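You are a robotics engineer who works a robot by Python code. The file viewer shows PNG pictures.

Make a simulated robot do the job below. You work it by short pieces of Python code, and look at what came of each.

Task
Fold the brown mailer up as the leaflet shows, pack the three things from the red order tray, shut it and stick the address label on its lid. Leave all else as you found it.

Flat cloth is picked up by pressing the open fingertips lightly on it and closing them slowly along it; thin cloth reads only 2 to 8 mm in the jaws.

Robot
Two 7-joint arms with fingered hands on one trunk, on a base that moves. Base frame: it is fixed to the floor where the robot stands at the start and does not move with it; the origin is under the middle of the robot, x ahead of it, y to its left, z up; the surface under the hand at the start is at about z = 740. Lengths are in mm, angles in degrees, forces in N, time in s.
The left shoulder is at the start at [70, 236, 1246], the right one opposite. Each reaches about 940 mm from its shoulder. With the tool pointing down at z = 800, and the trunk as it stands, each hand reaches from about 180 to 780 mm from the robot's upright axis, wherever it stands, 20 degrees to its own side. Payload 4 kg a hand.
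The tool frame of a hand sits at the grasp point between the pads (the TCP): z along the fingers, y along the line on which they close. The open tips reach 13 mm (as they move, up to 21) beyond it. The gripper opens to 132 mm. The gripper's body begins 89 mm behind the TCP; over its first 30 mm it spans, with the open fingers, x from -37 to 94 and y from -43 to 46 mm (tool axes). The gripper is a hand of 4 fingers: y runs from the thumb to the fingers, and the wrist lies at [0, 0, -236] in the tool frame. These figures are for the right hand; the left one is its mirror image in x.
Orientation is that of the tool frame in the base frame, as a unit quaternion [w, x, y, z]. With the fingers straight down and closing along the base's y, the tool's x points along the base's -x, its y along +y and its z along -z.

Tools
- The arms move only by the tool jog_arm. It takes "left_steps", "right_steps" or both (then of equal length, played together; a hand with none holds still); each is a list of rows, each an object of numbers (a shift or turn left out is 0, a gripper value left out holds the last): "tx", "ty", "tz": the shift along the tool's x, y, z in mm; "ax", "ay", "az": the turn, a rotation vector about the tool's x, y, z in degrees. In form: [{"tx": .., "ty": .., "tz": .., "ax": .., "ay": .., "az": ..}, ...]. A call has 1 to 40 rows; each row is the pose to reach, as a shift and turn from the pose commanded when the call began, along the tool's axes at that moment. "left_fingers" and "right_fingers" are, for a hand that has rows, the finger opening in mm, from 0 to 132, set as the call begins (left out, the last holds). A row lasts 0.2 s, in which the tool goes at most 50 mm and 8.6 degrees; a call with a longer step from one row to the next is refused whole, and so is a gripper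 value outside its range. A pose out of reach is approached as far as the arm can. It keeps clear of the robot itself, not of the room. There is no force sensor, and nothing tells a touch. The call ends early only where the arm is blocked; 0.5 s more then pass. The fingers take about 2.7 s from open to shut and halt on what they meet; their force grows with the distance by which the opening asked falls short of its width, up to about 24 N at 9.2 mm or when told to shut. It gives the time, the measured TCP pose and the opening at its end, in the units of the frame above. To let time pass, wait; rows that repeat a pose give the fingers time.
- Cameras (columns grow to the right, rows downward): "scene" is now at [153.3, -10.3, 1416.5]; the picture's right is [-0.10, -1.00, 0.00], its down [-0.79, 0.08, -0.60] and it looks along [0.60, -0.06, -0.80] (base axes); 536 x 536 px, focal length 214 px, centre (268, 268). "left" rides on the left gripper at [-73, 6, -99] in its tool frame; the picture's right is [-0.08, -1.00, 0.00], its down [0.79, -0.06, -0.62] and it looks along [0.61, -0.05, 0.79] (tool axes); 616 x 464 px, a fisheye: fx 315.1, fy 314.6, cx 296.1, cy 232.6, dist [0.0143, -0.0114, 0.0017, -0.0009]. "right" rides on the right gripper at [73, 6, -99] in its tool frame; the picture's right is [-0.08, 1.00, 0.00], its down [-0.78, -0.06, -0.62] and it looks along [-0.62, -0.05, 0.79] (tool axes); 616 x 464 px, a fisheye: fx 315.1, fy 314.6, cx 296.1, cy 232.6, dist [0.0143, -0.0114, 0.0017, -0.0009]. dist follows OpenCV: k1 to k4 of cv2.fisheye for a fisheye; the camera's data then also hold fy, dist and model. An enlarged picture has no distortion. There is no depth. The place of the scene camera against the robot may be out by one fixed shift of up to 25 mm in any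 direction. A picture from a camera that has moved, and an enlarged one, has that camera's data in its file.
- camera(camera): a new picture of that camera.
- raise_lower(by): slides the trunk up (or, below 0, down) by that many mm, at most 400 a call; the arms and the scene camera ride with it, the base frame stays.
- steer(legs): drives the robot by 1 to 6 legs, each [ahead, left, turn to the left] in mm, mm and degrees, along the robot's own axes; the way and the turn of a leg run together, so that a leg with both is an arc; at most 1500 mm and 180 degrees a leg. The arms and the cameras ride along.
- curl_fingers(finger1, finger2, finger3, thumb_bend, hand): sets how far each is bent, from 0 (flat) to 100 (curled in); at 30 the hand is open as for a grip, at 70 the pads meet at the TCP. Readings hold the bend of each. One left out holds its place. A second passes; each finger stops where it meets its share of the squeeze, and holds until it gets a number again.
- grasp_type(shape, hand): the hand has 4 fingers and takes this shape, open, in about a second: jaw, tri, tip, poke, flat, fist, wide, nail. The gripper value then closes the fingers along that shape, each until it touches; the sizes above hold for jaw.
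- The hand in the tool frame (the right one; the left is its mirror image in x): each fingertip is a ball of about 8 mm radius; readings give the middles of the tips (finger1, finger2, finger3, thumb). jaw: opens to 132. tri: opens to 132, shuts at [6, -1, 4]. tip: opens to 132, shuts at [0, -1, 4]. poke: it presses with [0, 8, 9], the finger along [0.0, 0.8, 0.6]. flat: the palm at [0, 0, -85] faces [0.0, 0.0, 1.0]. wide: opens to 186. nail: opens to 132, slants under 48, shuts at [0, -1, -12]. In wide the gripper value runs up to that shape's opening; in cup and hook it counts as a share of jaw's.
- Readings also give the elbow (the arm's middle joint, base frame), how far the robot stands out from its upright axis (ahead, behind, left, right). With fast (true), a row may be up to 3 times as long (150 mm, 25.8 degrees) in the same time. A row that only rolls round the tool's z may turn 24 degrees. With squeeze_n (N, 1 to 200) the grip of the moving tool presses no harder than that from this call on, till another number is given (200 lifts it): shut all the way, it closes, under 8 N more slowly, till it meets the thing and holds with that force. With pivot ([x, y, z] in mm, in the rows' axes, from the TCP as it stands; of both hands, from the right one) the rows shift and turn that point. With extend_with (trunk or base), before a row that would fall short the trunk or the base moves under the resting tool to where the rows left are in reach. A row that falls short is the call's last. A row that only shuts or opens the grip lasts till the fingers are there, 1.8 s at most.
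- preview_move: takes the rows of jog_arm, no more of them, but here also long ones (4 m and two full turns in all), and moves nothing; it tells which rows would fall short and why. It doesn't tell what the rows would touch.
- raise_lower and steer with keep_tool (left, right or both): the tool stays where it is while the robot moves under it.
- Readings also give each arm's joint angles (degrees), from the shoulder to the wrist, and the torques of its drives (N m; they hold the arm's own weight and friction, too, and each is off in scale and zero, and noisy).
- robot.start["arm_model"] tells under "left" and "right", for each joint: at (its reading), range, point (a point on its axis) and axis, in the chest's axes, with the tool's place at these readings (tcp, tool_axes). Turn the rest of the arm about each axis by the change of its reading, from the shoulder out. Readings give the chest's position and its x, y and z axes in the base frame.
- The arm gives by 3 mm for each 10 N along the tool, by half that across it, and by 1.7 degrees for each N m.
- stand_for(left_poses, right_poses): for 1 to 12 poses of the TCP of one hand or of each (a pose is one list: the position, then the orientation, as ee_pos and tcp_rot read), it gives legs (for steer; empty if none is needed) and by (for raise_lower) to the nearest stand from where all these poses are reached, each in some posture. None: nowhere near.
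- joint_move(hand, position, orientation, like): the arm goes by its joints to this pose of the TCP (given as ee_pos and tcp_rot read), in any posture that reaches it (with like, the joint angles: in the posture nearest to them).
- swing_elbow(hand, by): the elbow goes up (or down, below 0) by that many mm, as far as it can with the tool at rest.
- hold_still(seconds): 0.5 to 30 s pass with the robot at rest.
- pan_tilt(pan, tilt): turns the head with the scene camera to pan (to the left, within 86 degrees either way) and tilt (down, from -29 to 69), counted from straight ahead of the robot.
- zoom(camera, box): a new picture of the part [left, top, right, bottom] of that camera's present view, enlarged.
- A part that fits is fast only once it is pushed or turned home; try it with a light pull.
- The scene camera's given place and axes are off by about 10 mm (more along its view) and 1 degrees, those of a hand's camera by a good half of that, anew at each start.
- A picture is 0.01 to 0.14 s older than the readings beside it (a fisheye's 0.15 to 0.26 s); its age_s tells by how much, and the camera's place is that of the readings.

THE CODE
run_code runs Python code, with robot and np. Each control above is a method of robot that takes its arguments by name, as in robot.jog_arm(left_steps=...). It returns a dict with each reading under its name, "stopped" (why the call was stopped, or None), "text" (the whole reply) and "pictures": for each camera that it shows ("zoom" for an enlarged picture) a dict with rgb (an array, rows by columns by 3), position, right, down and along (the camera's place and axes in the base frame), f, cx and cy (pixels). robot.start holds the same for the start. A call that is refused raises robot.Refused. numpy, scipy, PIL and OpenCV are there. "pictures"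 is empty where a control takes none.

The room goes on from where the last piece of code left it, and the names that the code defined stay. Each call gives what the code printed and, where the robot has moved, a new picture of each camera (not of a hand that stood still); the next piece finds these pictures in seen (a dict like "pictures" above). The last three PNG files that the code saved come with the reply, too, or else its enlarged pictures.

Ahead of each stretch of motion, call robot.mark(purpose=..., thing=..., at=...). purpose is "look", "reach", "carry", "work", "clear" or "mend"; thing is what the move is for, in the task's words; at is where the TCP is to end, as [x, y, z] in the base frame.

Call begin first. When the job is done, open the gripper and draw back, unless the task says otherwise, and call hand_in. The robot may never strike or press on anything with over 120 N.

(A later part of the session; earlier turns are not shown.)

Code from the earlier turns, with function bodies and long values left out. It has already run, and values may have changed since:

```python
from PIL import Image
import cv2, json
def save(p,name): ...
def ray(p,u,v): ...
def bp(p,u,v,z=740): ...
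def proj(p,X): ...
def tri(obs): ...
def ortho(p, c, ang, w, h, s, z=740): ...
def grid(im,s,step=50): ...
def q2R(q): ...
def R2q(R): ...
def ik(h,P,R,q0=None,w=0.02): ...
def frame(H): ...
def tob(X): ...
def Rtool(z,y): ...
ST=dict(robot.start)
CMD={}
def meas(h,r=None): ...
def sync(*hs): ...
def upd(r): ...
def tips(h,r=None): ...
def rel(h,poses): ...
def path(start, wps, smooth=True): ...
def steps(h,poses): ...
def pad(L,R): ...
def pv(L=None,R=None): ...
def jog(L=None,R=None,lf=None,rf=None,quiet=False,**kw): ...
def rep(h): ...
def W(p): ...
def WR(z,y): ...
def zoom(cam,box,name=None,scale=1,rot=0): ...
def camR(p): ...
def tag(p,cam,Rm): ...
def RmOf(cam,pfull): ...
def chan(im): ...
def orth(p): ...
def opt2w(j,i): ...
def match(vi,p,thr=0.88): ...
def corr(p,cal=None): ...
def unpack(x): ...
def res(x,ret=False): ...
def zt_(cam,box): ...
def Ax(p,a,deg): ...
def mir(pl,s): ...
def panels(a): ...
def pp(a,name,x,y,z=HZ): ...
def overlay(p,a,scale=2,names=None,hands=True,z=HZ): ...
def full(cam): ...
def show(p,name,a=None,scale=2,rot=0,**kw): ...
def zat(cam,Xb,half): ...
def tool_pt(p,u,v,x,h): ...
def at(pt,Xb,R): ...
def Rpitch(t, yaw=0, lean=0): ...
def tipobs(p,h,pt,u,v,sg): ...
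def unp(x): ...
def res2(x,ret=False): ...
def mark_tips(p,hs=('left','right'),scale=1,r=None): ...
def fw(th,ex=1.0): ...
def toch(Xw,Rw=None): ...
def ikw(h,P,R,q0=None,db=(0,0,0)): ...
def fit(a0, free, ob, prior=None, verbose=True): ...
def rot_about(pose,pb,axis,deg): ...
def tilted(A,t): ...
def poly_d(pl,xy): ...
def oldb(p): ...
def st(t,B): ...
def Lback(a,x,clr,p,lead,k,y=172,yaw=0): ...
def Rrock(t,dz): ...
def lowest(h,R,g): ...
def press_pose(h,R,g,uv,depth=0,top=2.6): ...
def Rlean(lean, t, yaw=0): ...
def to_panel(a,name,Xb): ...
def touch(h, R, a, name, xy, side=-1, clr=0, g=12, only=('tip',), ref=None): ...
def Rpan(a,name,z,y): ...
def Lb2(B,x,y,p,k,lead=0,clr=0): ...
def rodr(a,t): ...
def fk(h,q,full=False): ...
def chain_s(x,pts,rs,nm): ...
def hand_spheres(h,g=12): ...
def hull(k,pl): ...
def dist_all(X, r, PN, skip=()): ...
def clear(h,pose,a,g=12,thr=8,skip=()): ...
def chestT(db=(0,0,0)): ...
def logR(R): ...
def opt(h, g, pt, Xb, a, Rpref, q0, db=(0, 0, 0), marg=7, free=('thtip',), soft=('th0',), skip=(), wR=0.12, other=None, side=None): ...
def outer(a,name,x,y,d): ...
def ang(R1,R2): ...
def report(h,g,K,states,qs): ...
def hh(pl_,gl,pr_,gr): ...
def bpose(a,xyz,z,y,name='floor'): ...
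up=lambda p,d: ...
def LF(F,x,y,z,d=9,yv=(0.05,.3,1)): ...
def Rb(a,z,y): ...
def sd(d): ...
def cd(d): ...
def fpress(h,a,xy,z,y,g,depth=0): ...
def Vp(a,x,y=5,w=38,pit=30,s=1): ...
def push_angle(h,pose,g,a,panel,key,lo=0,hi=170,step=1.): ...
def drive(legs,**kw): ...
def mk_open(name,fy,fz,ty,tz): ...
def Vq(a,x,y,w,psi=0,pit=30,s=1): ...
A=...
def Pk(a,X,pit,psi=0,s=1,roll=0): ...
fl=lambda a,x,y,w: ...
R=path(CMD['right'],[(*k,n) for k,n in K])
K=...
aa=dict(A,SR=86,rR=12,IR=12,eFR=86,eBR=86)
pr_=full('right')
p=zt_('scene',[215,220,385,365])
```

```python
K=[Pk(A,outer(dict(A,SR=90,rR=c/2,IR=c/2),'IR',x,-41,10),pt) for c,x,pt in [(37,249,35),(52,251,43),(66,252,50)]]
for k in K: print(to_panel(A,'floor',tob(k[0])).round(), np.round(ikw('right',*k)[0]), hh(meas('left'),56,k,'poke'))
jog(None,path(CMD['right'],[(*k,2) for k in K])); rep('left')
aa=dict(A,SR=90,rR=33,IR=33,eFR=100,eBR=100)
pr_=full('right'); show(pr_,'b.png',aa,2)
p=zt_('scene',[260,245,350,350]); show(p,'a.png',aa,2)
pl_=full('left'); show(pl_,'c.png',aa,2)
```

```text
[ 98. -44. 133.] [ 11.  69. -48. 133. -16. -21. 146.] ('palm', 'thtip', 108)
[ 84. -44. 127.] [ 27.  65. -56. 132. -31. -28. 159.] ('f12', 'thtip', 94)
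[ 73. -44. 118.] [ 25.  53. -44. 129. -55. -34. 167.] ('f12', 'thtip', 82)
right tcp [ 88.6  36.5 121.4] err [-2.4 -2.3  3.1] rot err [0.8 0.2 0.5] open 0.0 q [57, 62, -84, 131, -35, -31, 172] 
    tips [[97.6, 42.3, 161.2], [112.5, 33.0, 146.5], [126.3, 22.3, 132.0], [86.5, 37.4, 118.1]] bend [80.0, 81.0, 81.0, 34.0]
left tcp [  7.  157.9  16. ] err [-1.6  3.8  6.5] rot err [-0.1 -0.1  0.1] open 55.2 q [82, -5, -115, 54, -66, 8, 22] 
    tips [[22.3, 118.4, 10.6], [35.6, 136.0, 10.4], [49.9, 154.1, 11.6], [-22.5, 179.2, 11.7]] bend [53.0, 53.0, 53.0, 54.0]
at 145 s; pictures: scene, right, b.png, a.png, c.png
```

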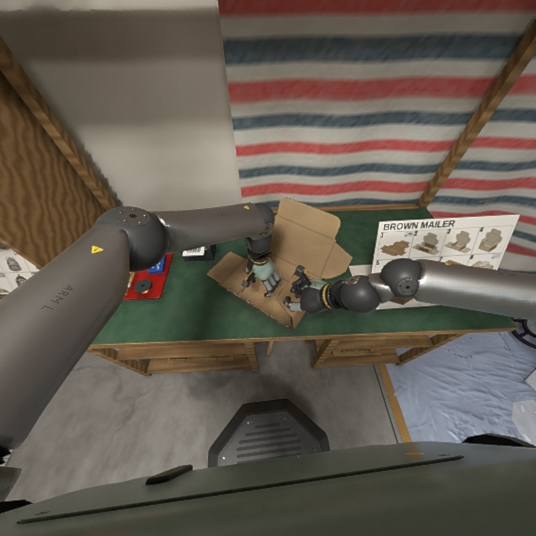

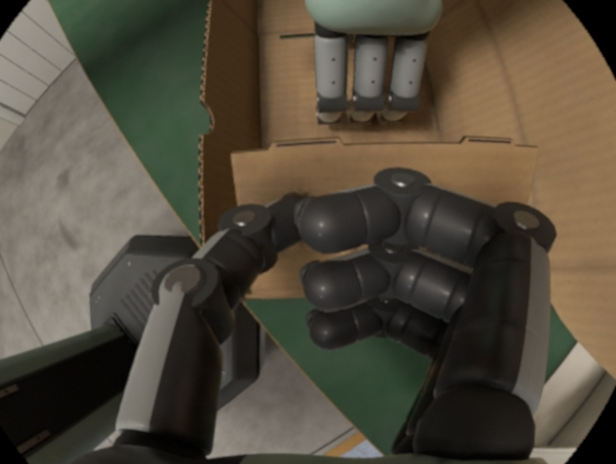

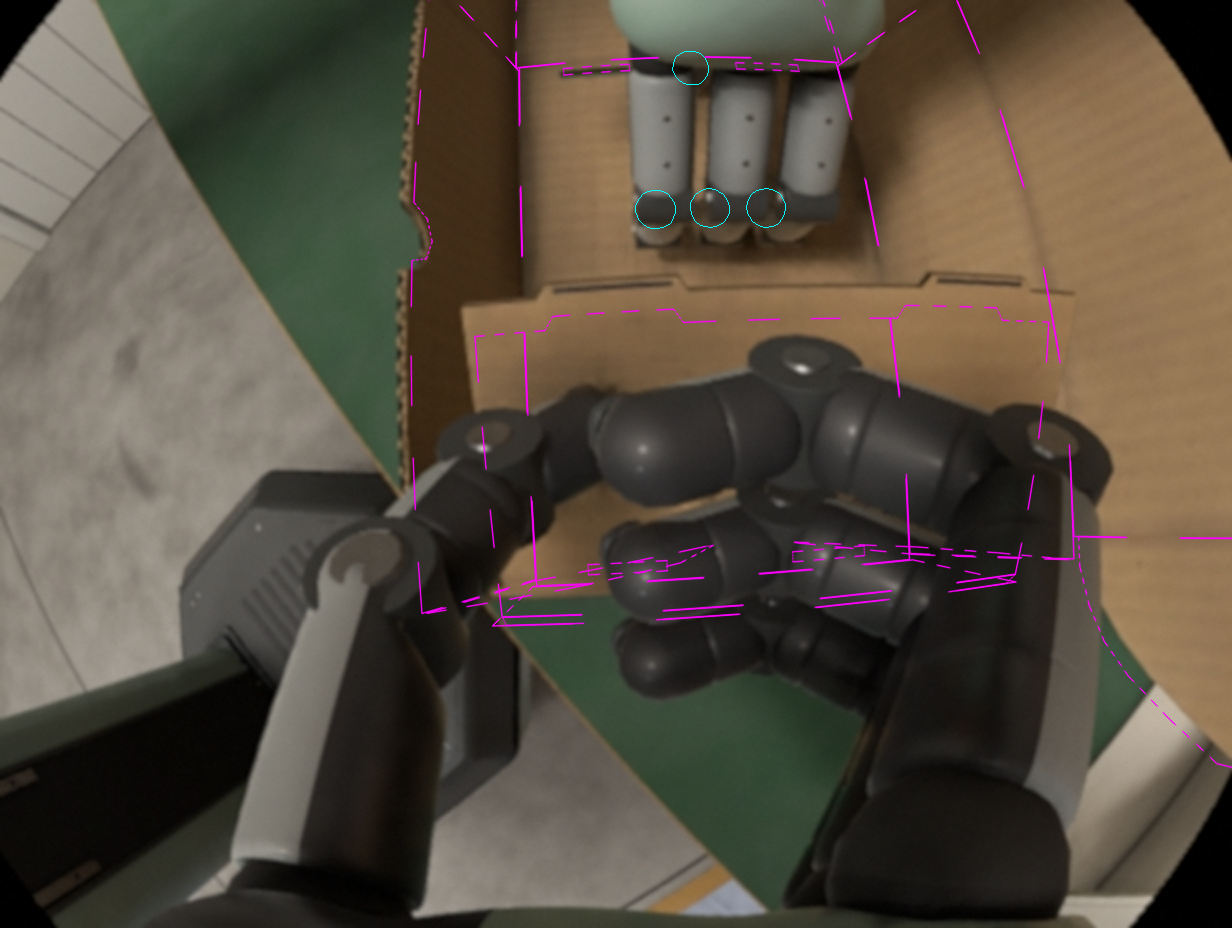

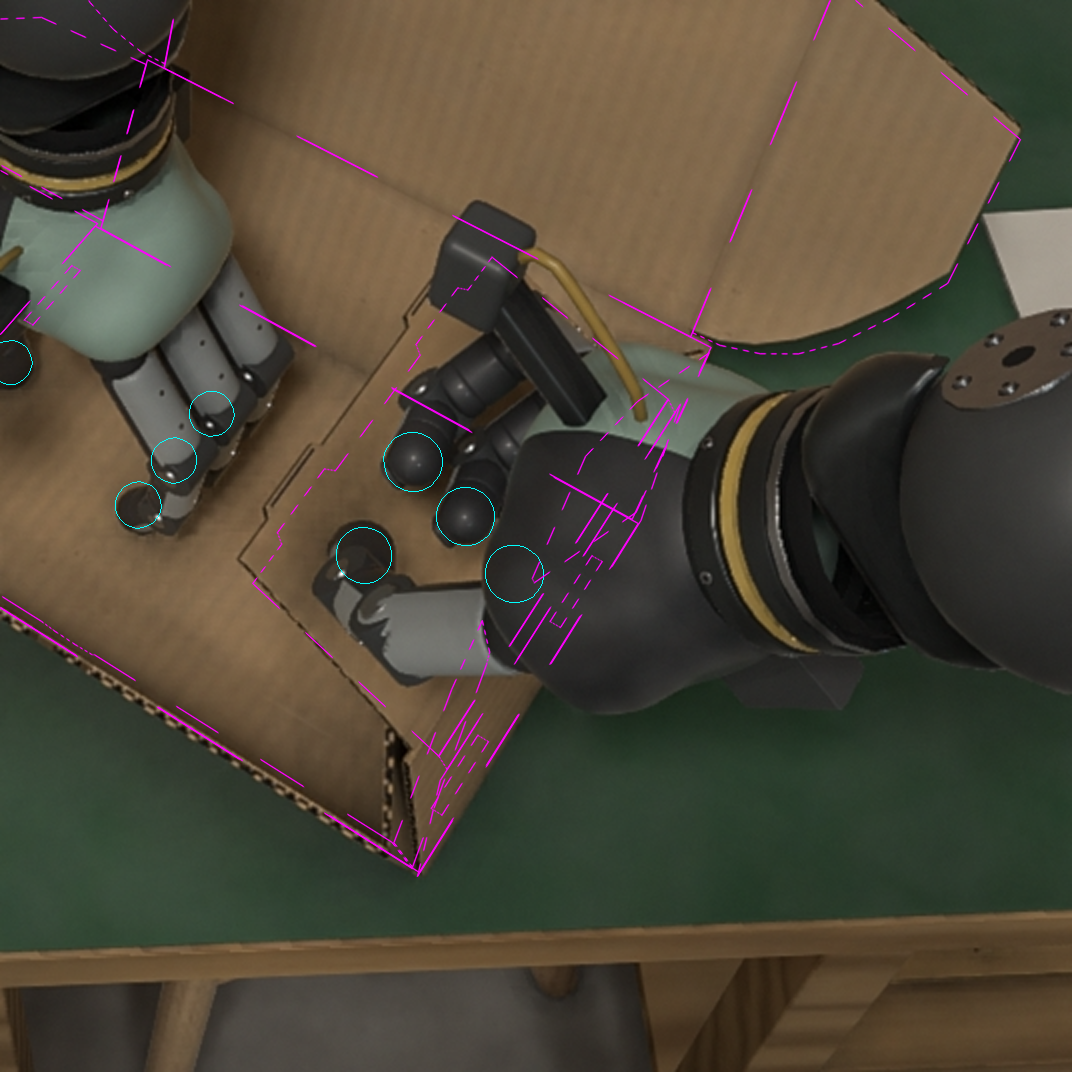

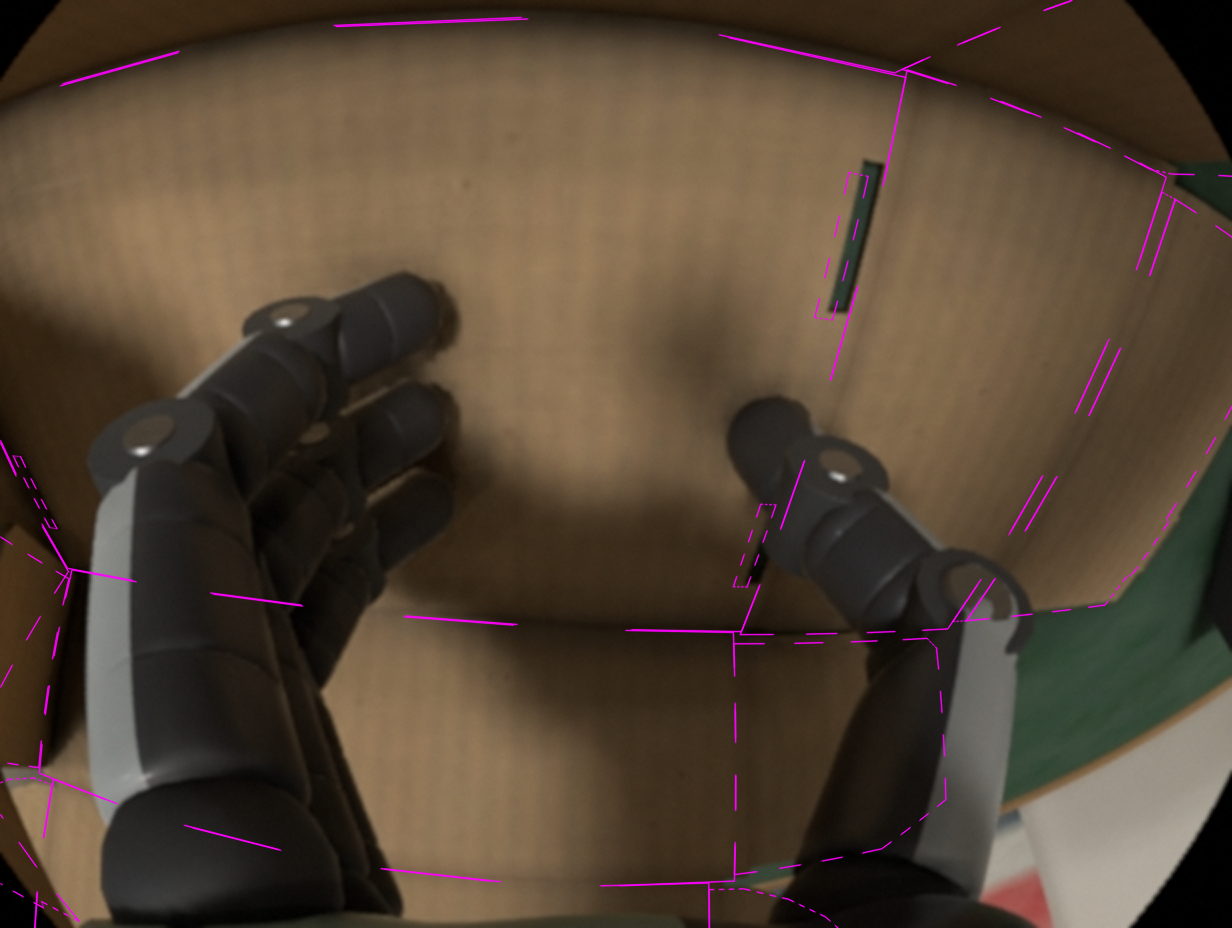

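```python
aa=fit(aa,['SR','rR','IR','F','eFR'],[(p,2,'IR',272,-70.5,238,559),(p,2,'SR',193,-77.5,410,755),(pr_,2,'IR',272,70.5,1074,292,0),(pr_,2,'IR',272,-70.5,462,308,0),(pr_,2,'SR',193,-77.5,490,597),(p,2,'eFR',114.5,-148.5,386,852)],prior={'rR':20,'IR':20,'eFR':5})
print(to_panel(aa,'IR',tob(tips('right')[3])).round(1))
show(p,'a.png',aa,2)
q=zt_('scene',[285,305,315,335]); show(q,'b.png',None,2)
```

```text
{'SR': 97.5, 'rR': 31.6, 'IR': 17.2, 'F': 69.3, 'eFR': 100.0} res [0.6, 2.2, 1.5, 0.4, 2.3, 0.2]
[246.7 -47.4 -10.3]
at 145 s; pictures: a.png, b.png
```

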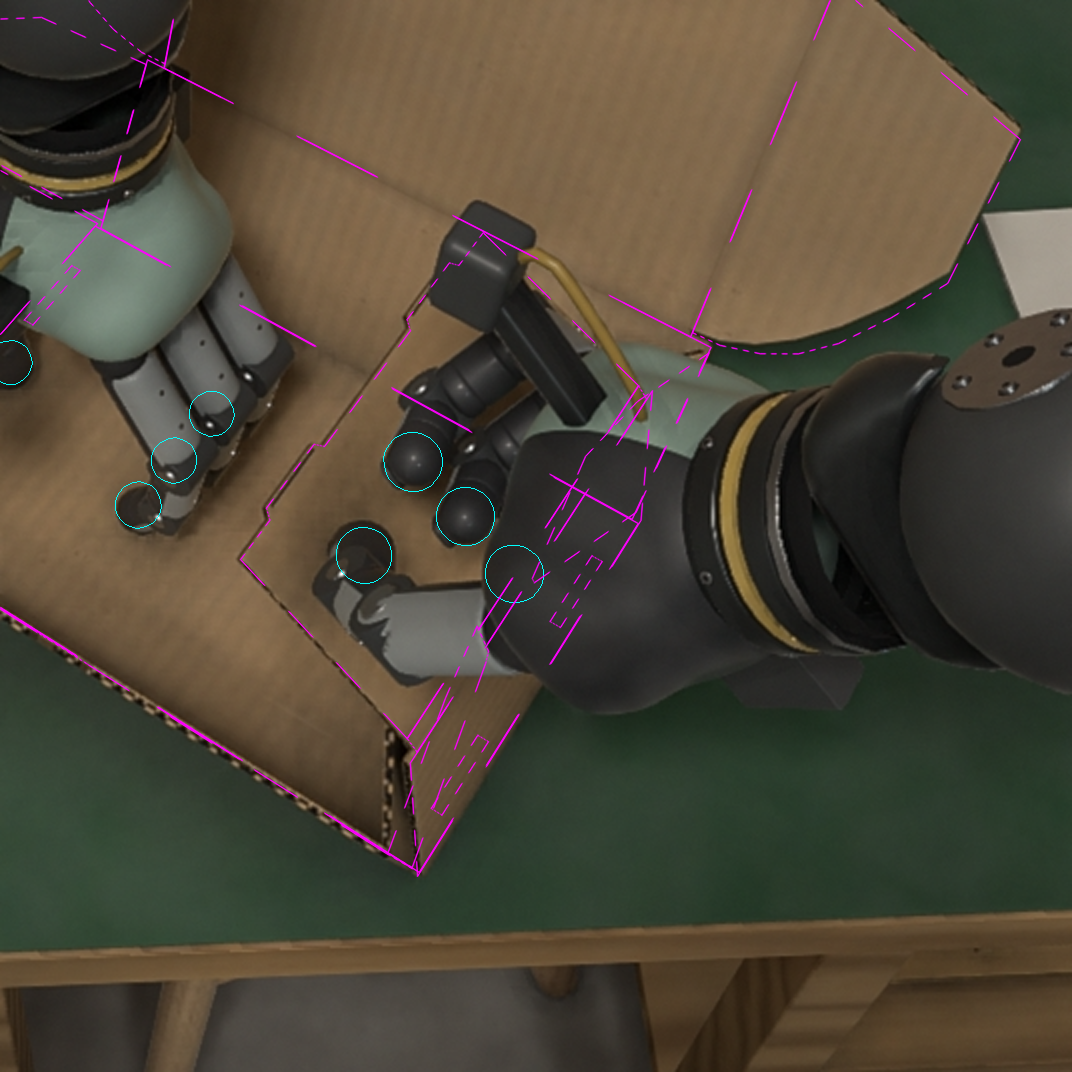

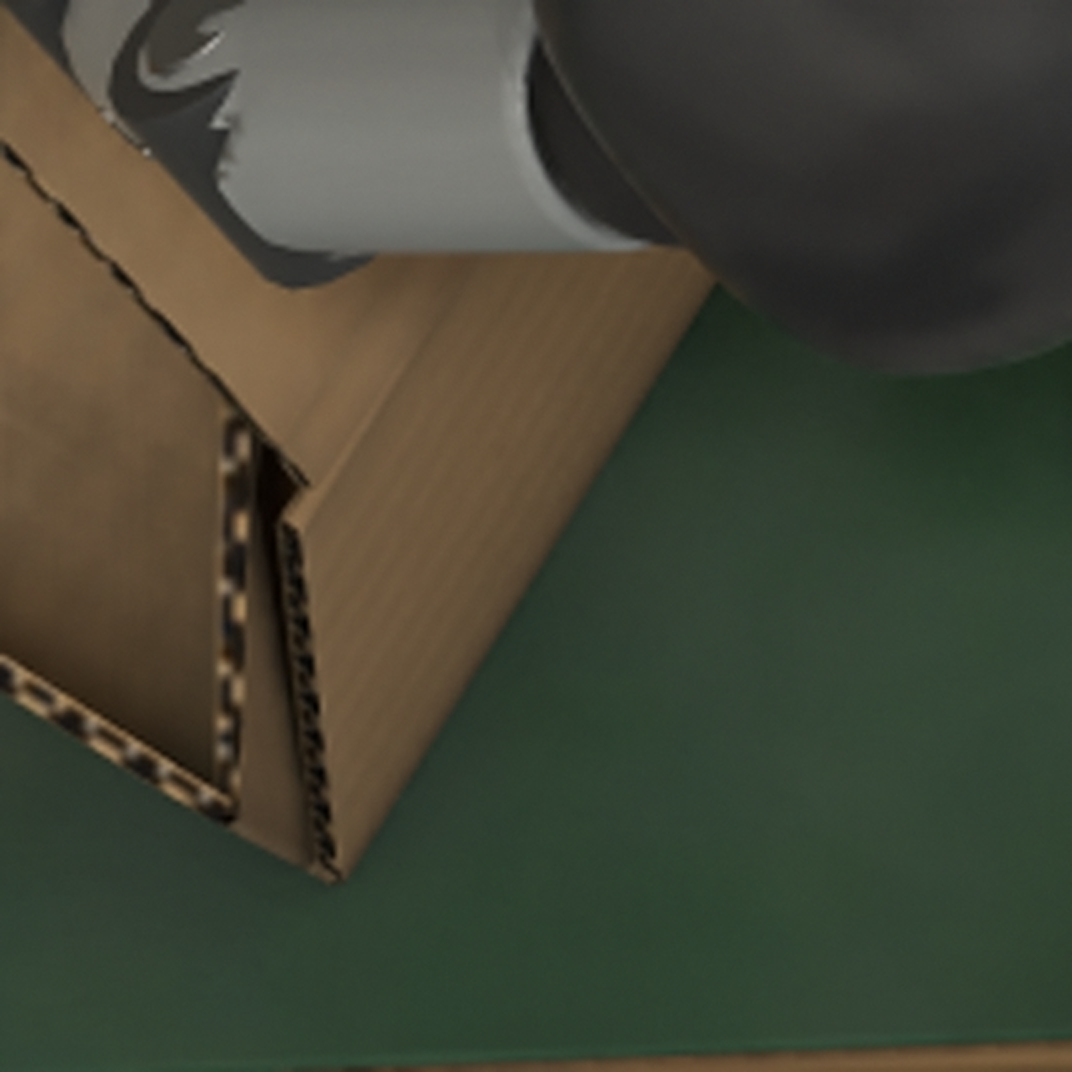

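```python
K=[Pk(A,fl(A,68,-41,107),52,roll=-12),Pk(A,fl(A,67,-41,99),54,roll=-24)]
for k in K: print(to_panel(A,'floor',tob(k[0])).round(), np.round(ikw('right',*k)[0]), hh(meas('left'),56,k,'poke'),clear('right',k,dict(aa,SR=94,rR=45,IR=30),'poke',6))
jog(None,path(CMD['right'],[(*k,2) for k in K])); rep('left')
ab=dict(aa,SR=94,rR=45,IR=30)
pr_=full('right'); show(pr_,'b.png',ab,2)
p=zt_('scene',[260,245,350,350]); show(p,'a.png',ab,2)
```

```text
[ 71. -43. 110.] [ 30.  53. -50. 128. -55. -34. 158.] ('palm', 'f1c1', 75) {}
[ 70. -43. 102.] [ 36.  54. -57. 126. -54. -34. 149.] ('palm', 'f1c1', 69) {'IR': ('thtip', -1)}
right tcp [ 85.1  39.6 105.8] err [-4.  -0.9  3.5] rot err [0.6 0.2 0.4] open 0.0 q [60, 58, -86, 128, -41, -32, 153] 
    tips [[84.5, 39.9, 147.0], [104.0, 38.5, 135.1], [122.9, 35.5, 123.0], [84.1, 42.3, 103.6]] bend [80.0, 81.0, 81.0, 34.0]
left tcp [  7.1 157.8  15.9] err [-1.5  3.6  6.4] rot err [-0.2 -0.3  0.3] open 55.7 q [82, -5, -115, 54, -66, 8, 22] 
    tips [[22.5, 118.3, 10.6], [35.7, 135.9, 10.4], [50.0, 154.0, 11.6], [-23.9, 180.0, 11.7]] bend [53.0, 53.0, 53.0, 53.0]
at 146 s; pictures: scene, right, b.png, a.png
```

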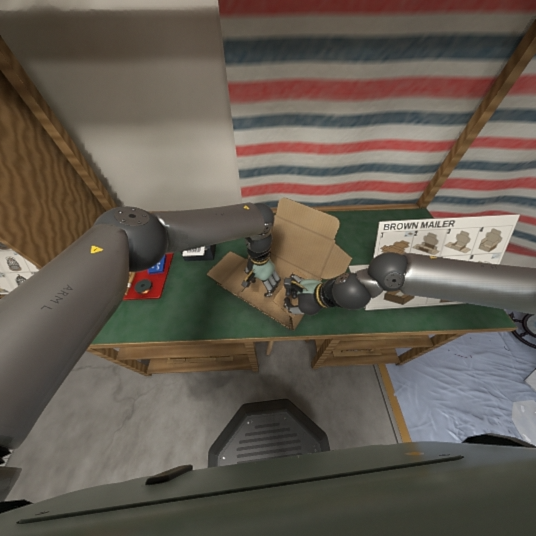

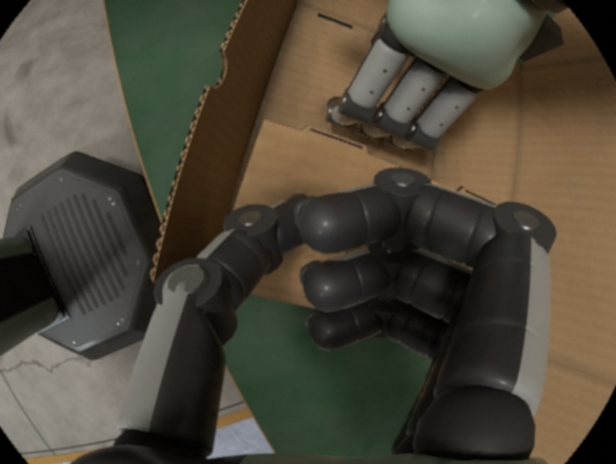

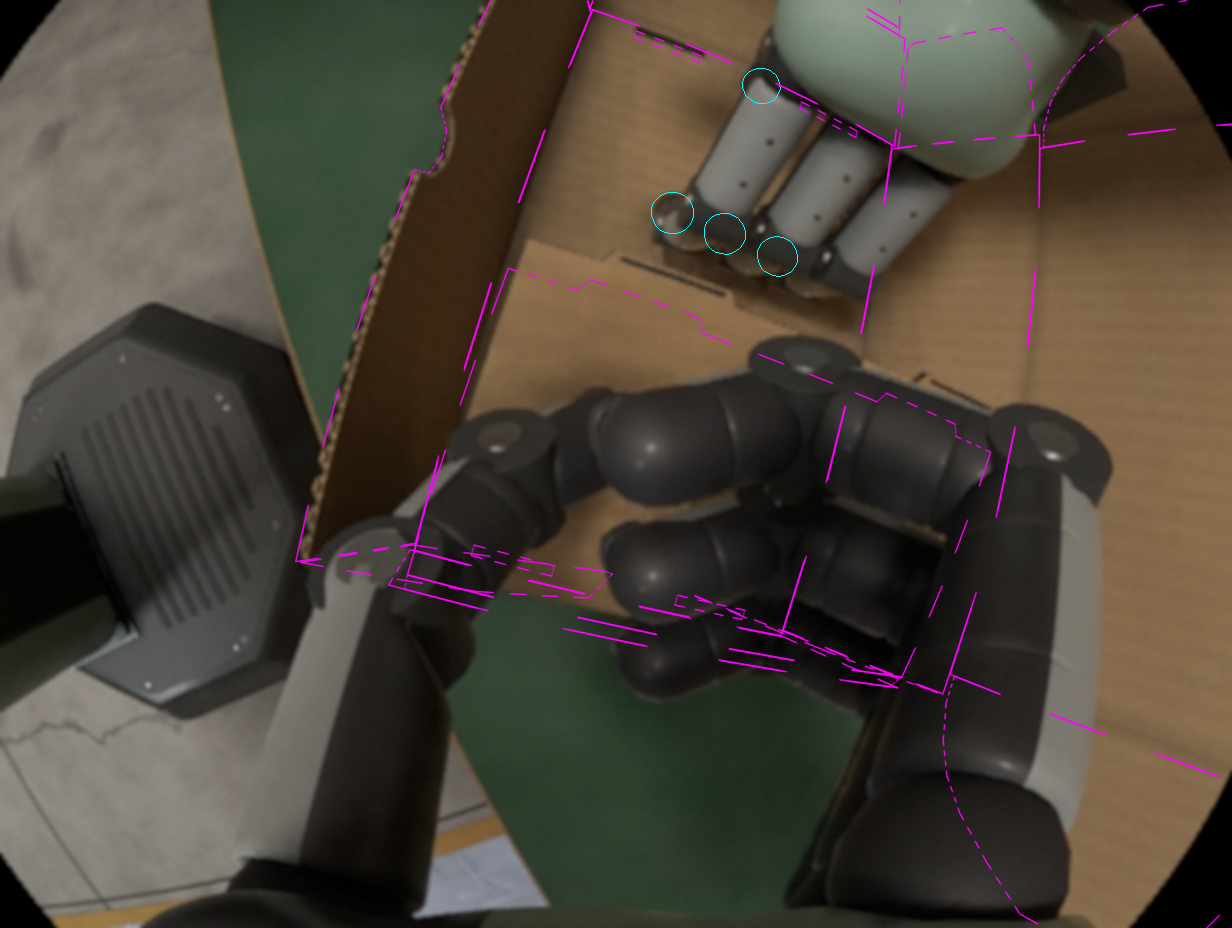

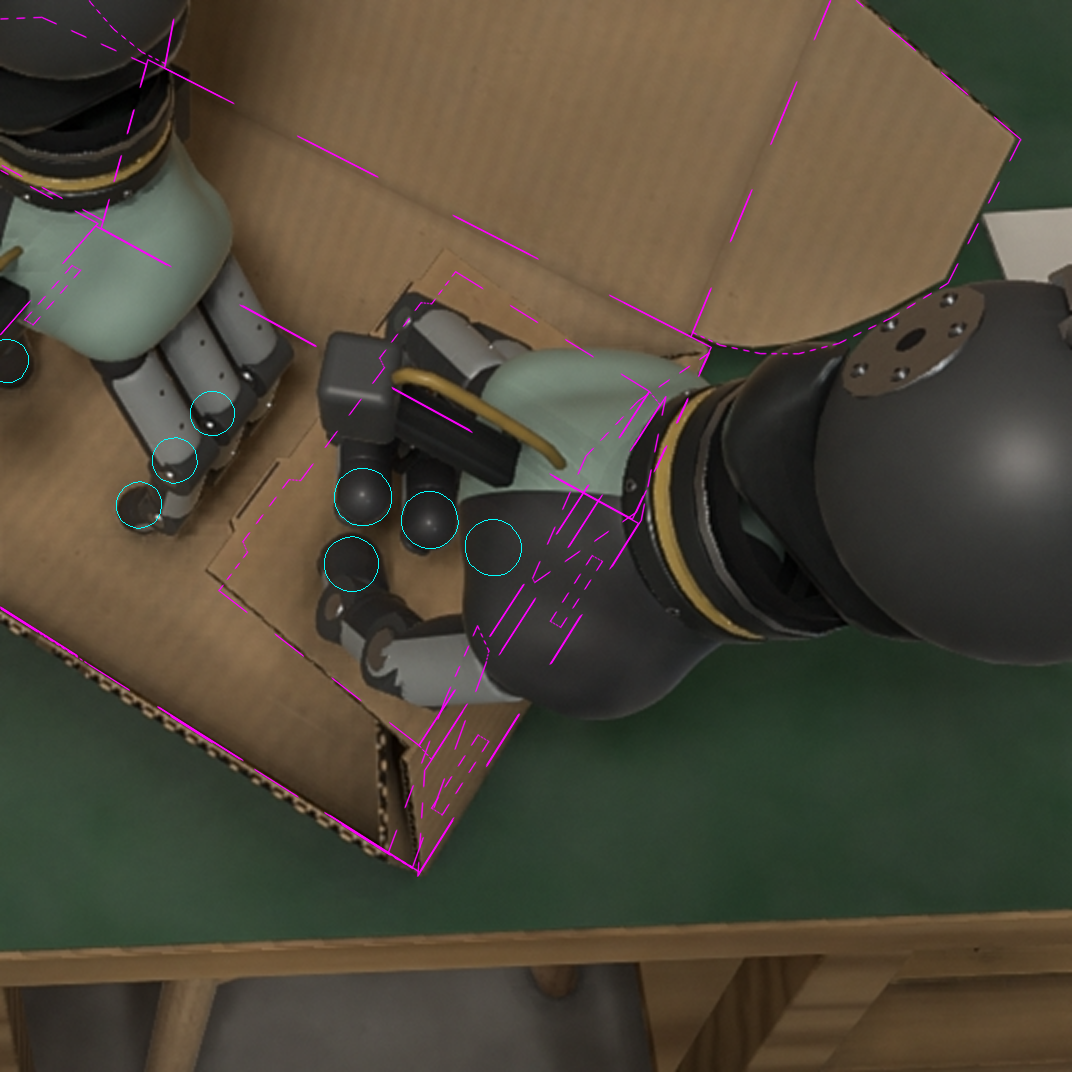

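```python
ab=fit(ab,['SR','rR','IR','F'],[(p,2,'IR',272,-70.5,206,571),(p,2,'IR',272,70.5,444,250),(p,2,'SR',193,-77.5,405,753),(pr_,2,'IR',272,-70.5,527,239,0),(p,2,'eFR',114.5,-148.5,384,851)],prior={'rR':20,'IR':20})
print(ST['right_joint torques'] if 'right_joint torques' in ST else [k for k in ST])
K=[Pk(A,fl(A,68,-41,90),55,roll=-30)]
jog(None,path(CMD['right'],[(*k,3) for k in K]))
pr_=full('right'); show(pr_,'b.png',ab,2)
p=zt_('scene',[260,245,350,350]); show(p,'a.png',ab,2)
```

```text
{'SR': 99.3, 'rR': 39.5, 'IR': 23.2, 'F': 69.2} res [0.3, 0.4, 1.7, 2.0, 0.9]
[13.22, 5.19, 6.37, 1.29, 0.45, -0.31, 0.04]
right tcp [85.  39.4 99.6] err [-5.1 -0.5  6.4] rot err [0.9 0.4 0.4] open 0.0 q [60, 57, -86, 128, -41, -32, 148] 
    tips [[82.4, 37.8, 140.7], [102.5, 38.6, 129.7], [122.2, 37.7, 118.4], [84.8, 42.7, 99.0]] bend [80.0, 81.0, 81.0, 34.0]
at 147 s; pictures: scene, right, b.png, a.png
```

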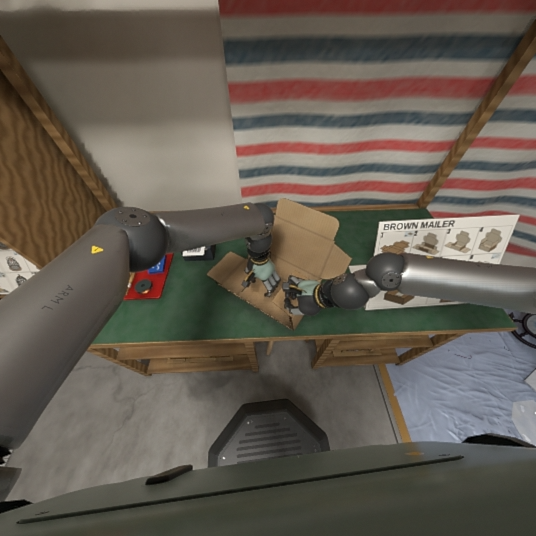

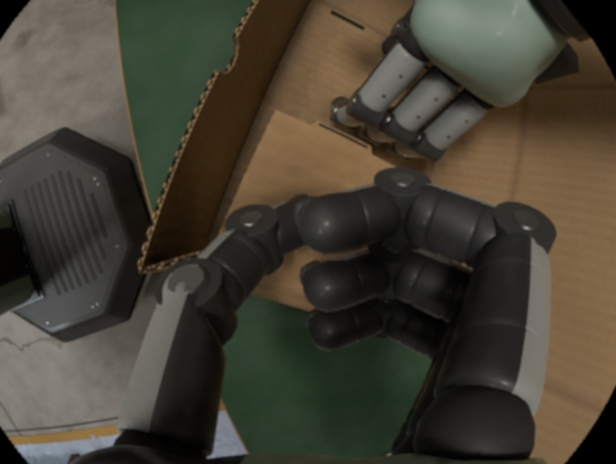

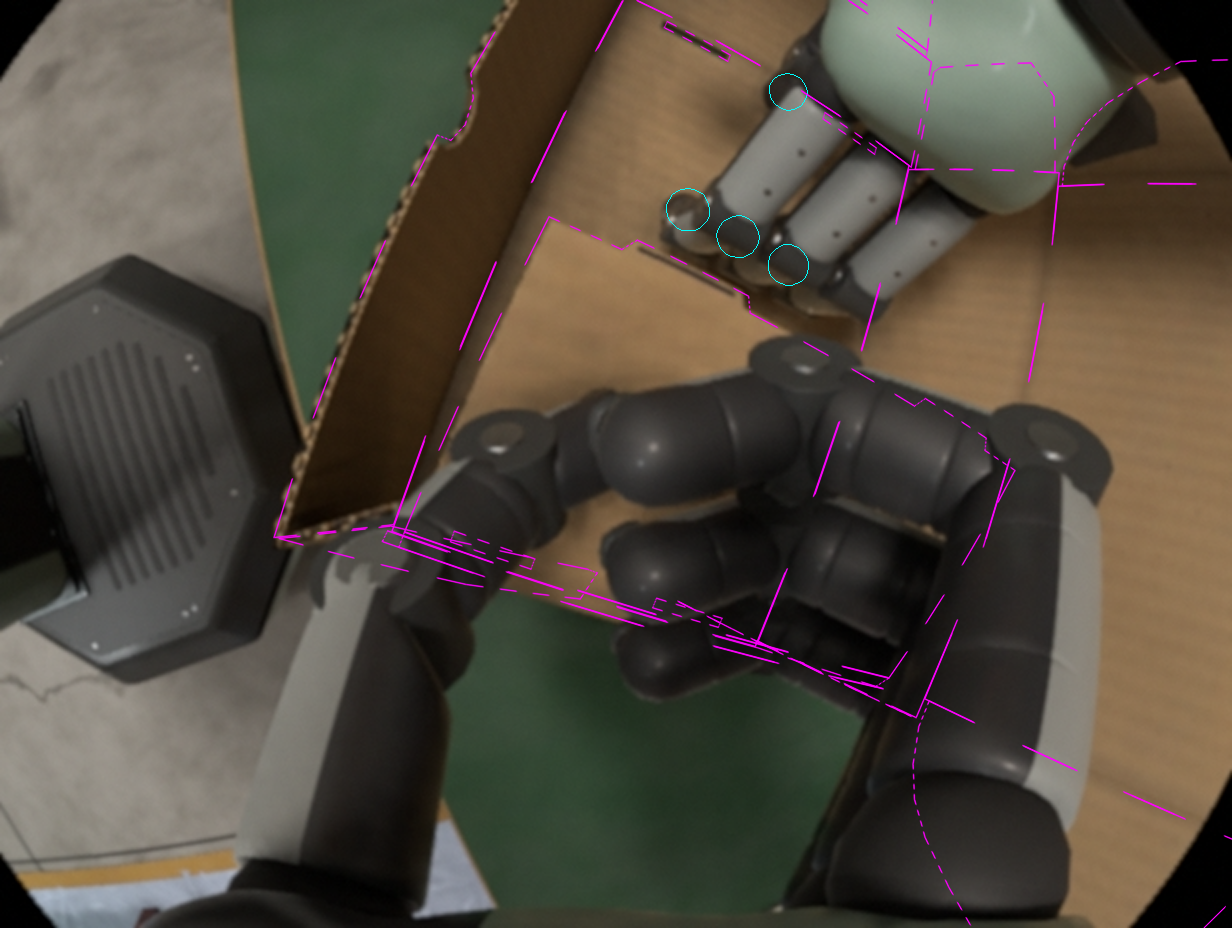

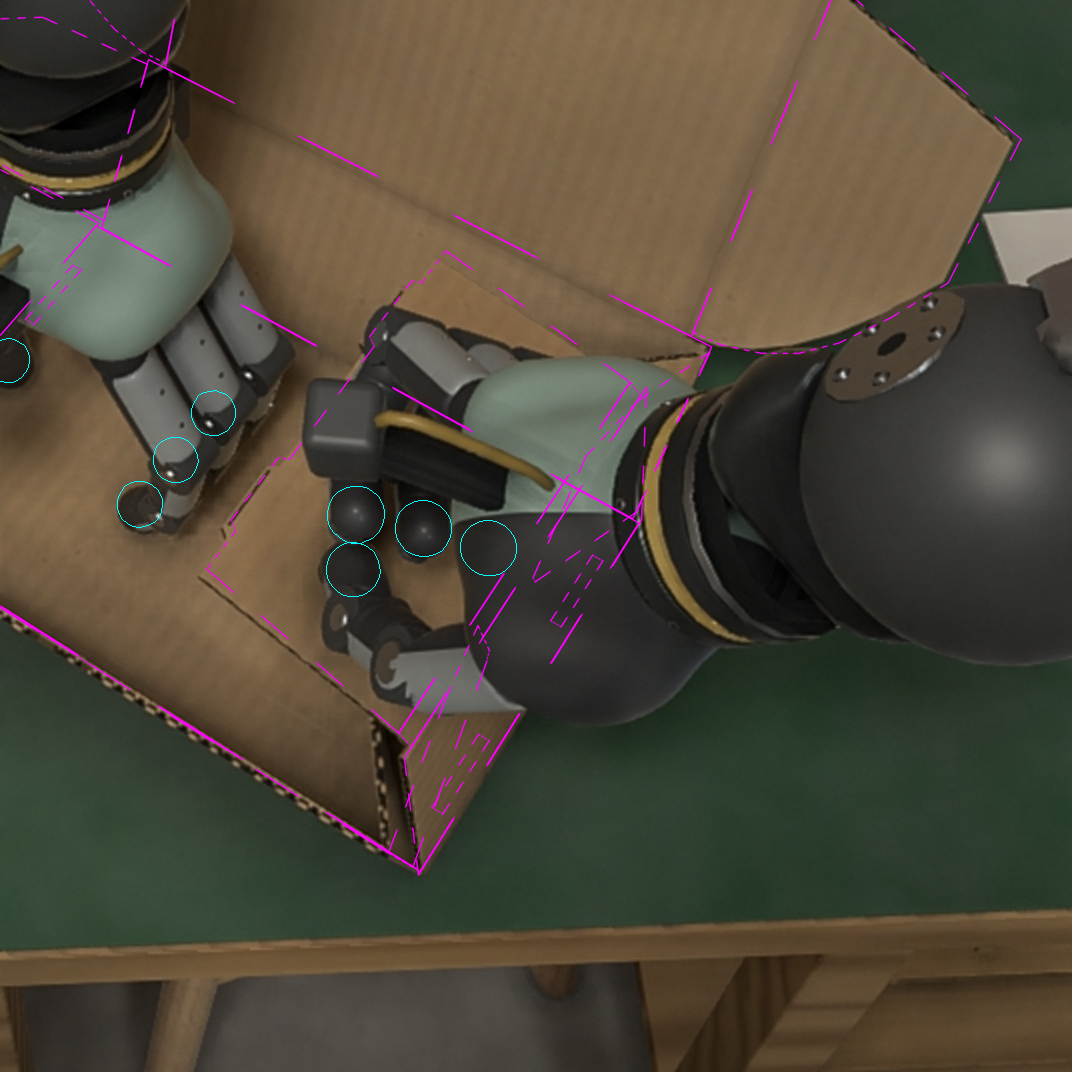

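```python
K=[(Pk(A,fl(A,76,-41,118),50,roll=-20),2),(Pk(A,fl(A,112,-41,134),40,roll=-8),3),(Pk(A,fl(A,160,-38,128),30),3),(Pk(A,fl(A,203,-22,100),25),3),(Vq(A,212,3,42,0,pit=24),4)]
R=path(CMD['right'],[(*k,n) for k,n in K])
mk_open('wide',103,-13,-103,-13)
print(clear('right',R[-1],dict(A,SR=50,rR=20,IR=13),'wide',12),steps('right',R))
robot.mark(purpose='reach',thing='front and back walls of the mailer',at=R[-1][0].round().tolist())
jog(None,R,quiet=True)
upd(robot.grasp_type(shape='wide',hand='right')); rep('right'); print(ST['right_fingertips'])
ab=dict(A,SR=50,rR=20,IR=13)
pr_=full('right'); show(pr_,'b.png',ab,2)
p=zt_('scene',[260,245,385,365]); show(p,'a.png',ab,2)
```

```text
{} (np.float64(20.3), np.float64(5.6))
right tcp [228.1  -5.2  42.6] err [-2.3  1.5  0.3] rot err [0.4 0.4 0.5] open 144.8 q [29, 78, -97, 112, 25, 14, 137] 
    tips [[285.9, 75.0, 68.0], [289.9, 66.6, 46.0], [299.6, 62.6, 25.5], [179.1, -88.1, 46.9]] bend [6.0, 10.0, 8.0, 34.0]
[[23.3, 99.0, -9.5], [-0.1, 94.5, -8.2], [-23.0, 96.9, -9.4], [0.5, -95.8, -10.3]]
at 152 s; pictures: scene, right, b.png, a.png
```

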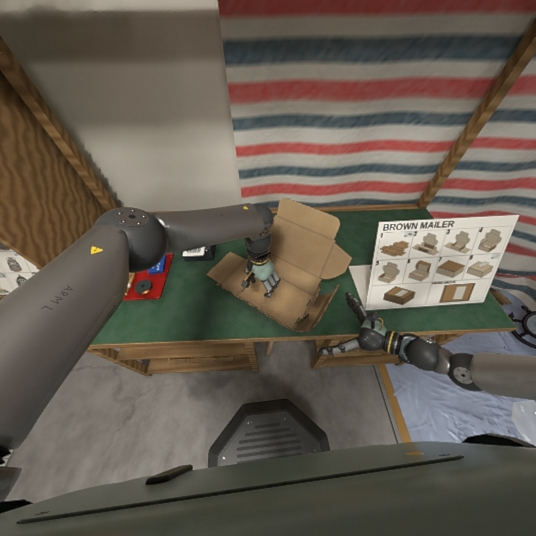

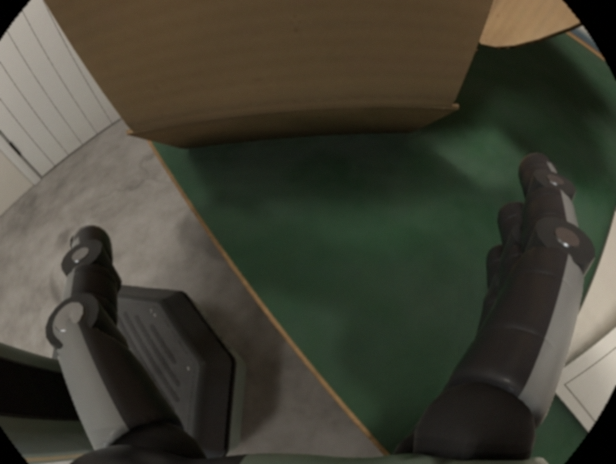

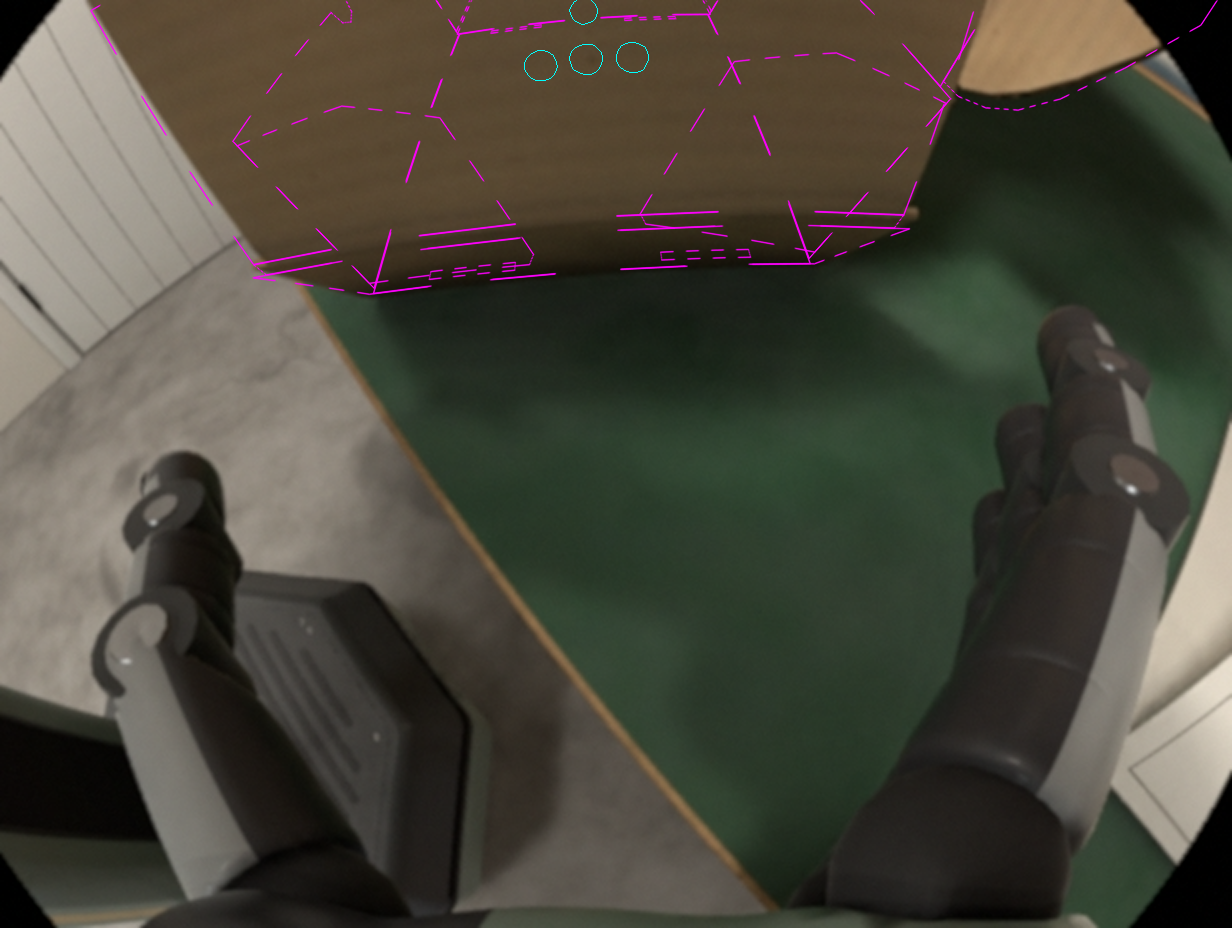

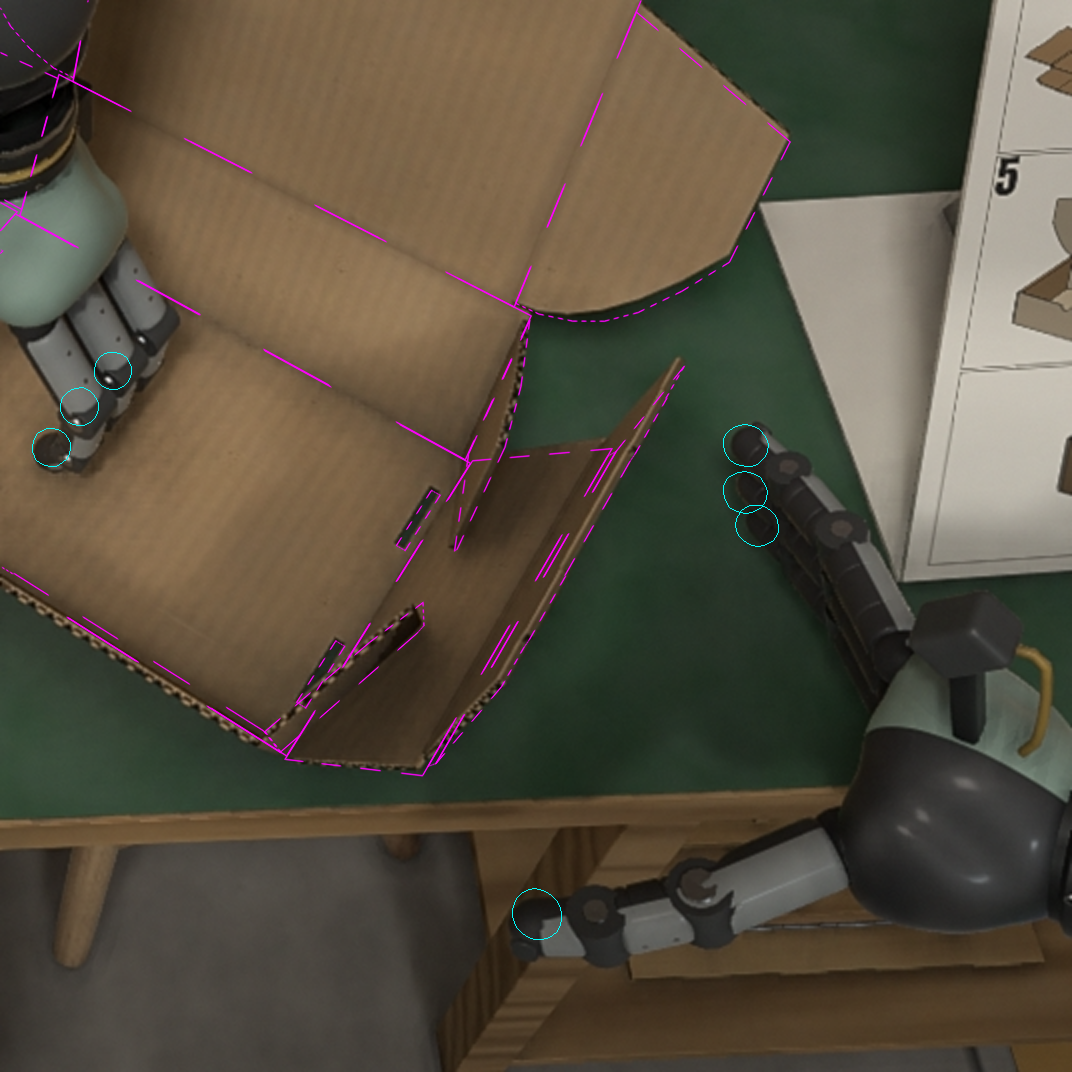

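```python
upd(robot.hold_still(seconds=0.5)); rep('right'); print(ST['right_fingertips'])
pr_=full('right'); p=zt_('scene',[260,245,385,365])
ab=fit(ab,['SR','rR','IR','F','B','eFR','eBR'],[(p,2,'IR',272,70.5,679,358),(p,2,'IR',272,-70.5,499,681),(p,2,'SR',193,-77.5,422,768),(p,2,'SR',193,77.5,604,439),(p,2,'eFR',114.5,-148.5,262,740),(p,2,'eFR',186.5,-133,417,606),(p,2,'eBR',114.5,149,530,313),(p,2,'eBR',186.5,82,455,549)],prior={'rR':20,'IR':20})
Image.fromarray(cv2.resize(pr_['rgb'],None,fx=2,fy=2,interpolation=cv2.INTER_CUBIC)).save('b.png')
show(p,'a.png',ab,2)
```

```text
right tcp [228.2  -5.2  42.5] err [-2.2  1.6  0.2] rot err [0.4 0.4 0.5] open 185.6 q [29, 78, -97, 112, 25, 14, 137] 
    tips [[290.6, 75.1, 68.8], [297.7, 70.1, 48.0], [305.3, 65.1, 26.9], [179.2, -95.3, 48.1]] bend [2.0, 2.0, 1.0, 0.0]
[[22.7, 101.7, -13.2], [0.1, 101.8, -12.9], [-22.8, 102.2, -12.9], [0.0, -101.7, -14.7]]
{'SR': 52.9, 'rR': 18.8, 'IR': 10.1, 'F': 69.4, 'B': 62.4, 'eFR': 71.8, 'eBR': 74.5} res [0.8, 0.8, 2.6, 1.0, 1.1, 0.2, 2.2, 0.6]
at 153 s; pictures: scene, b.png, a.png
```

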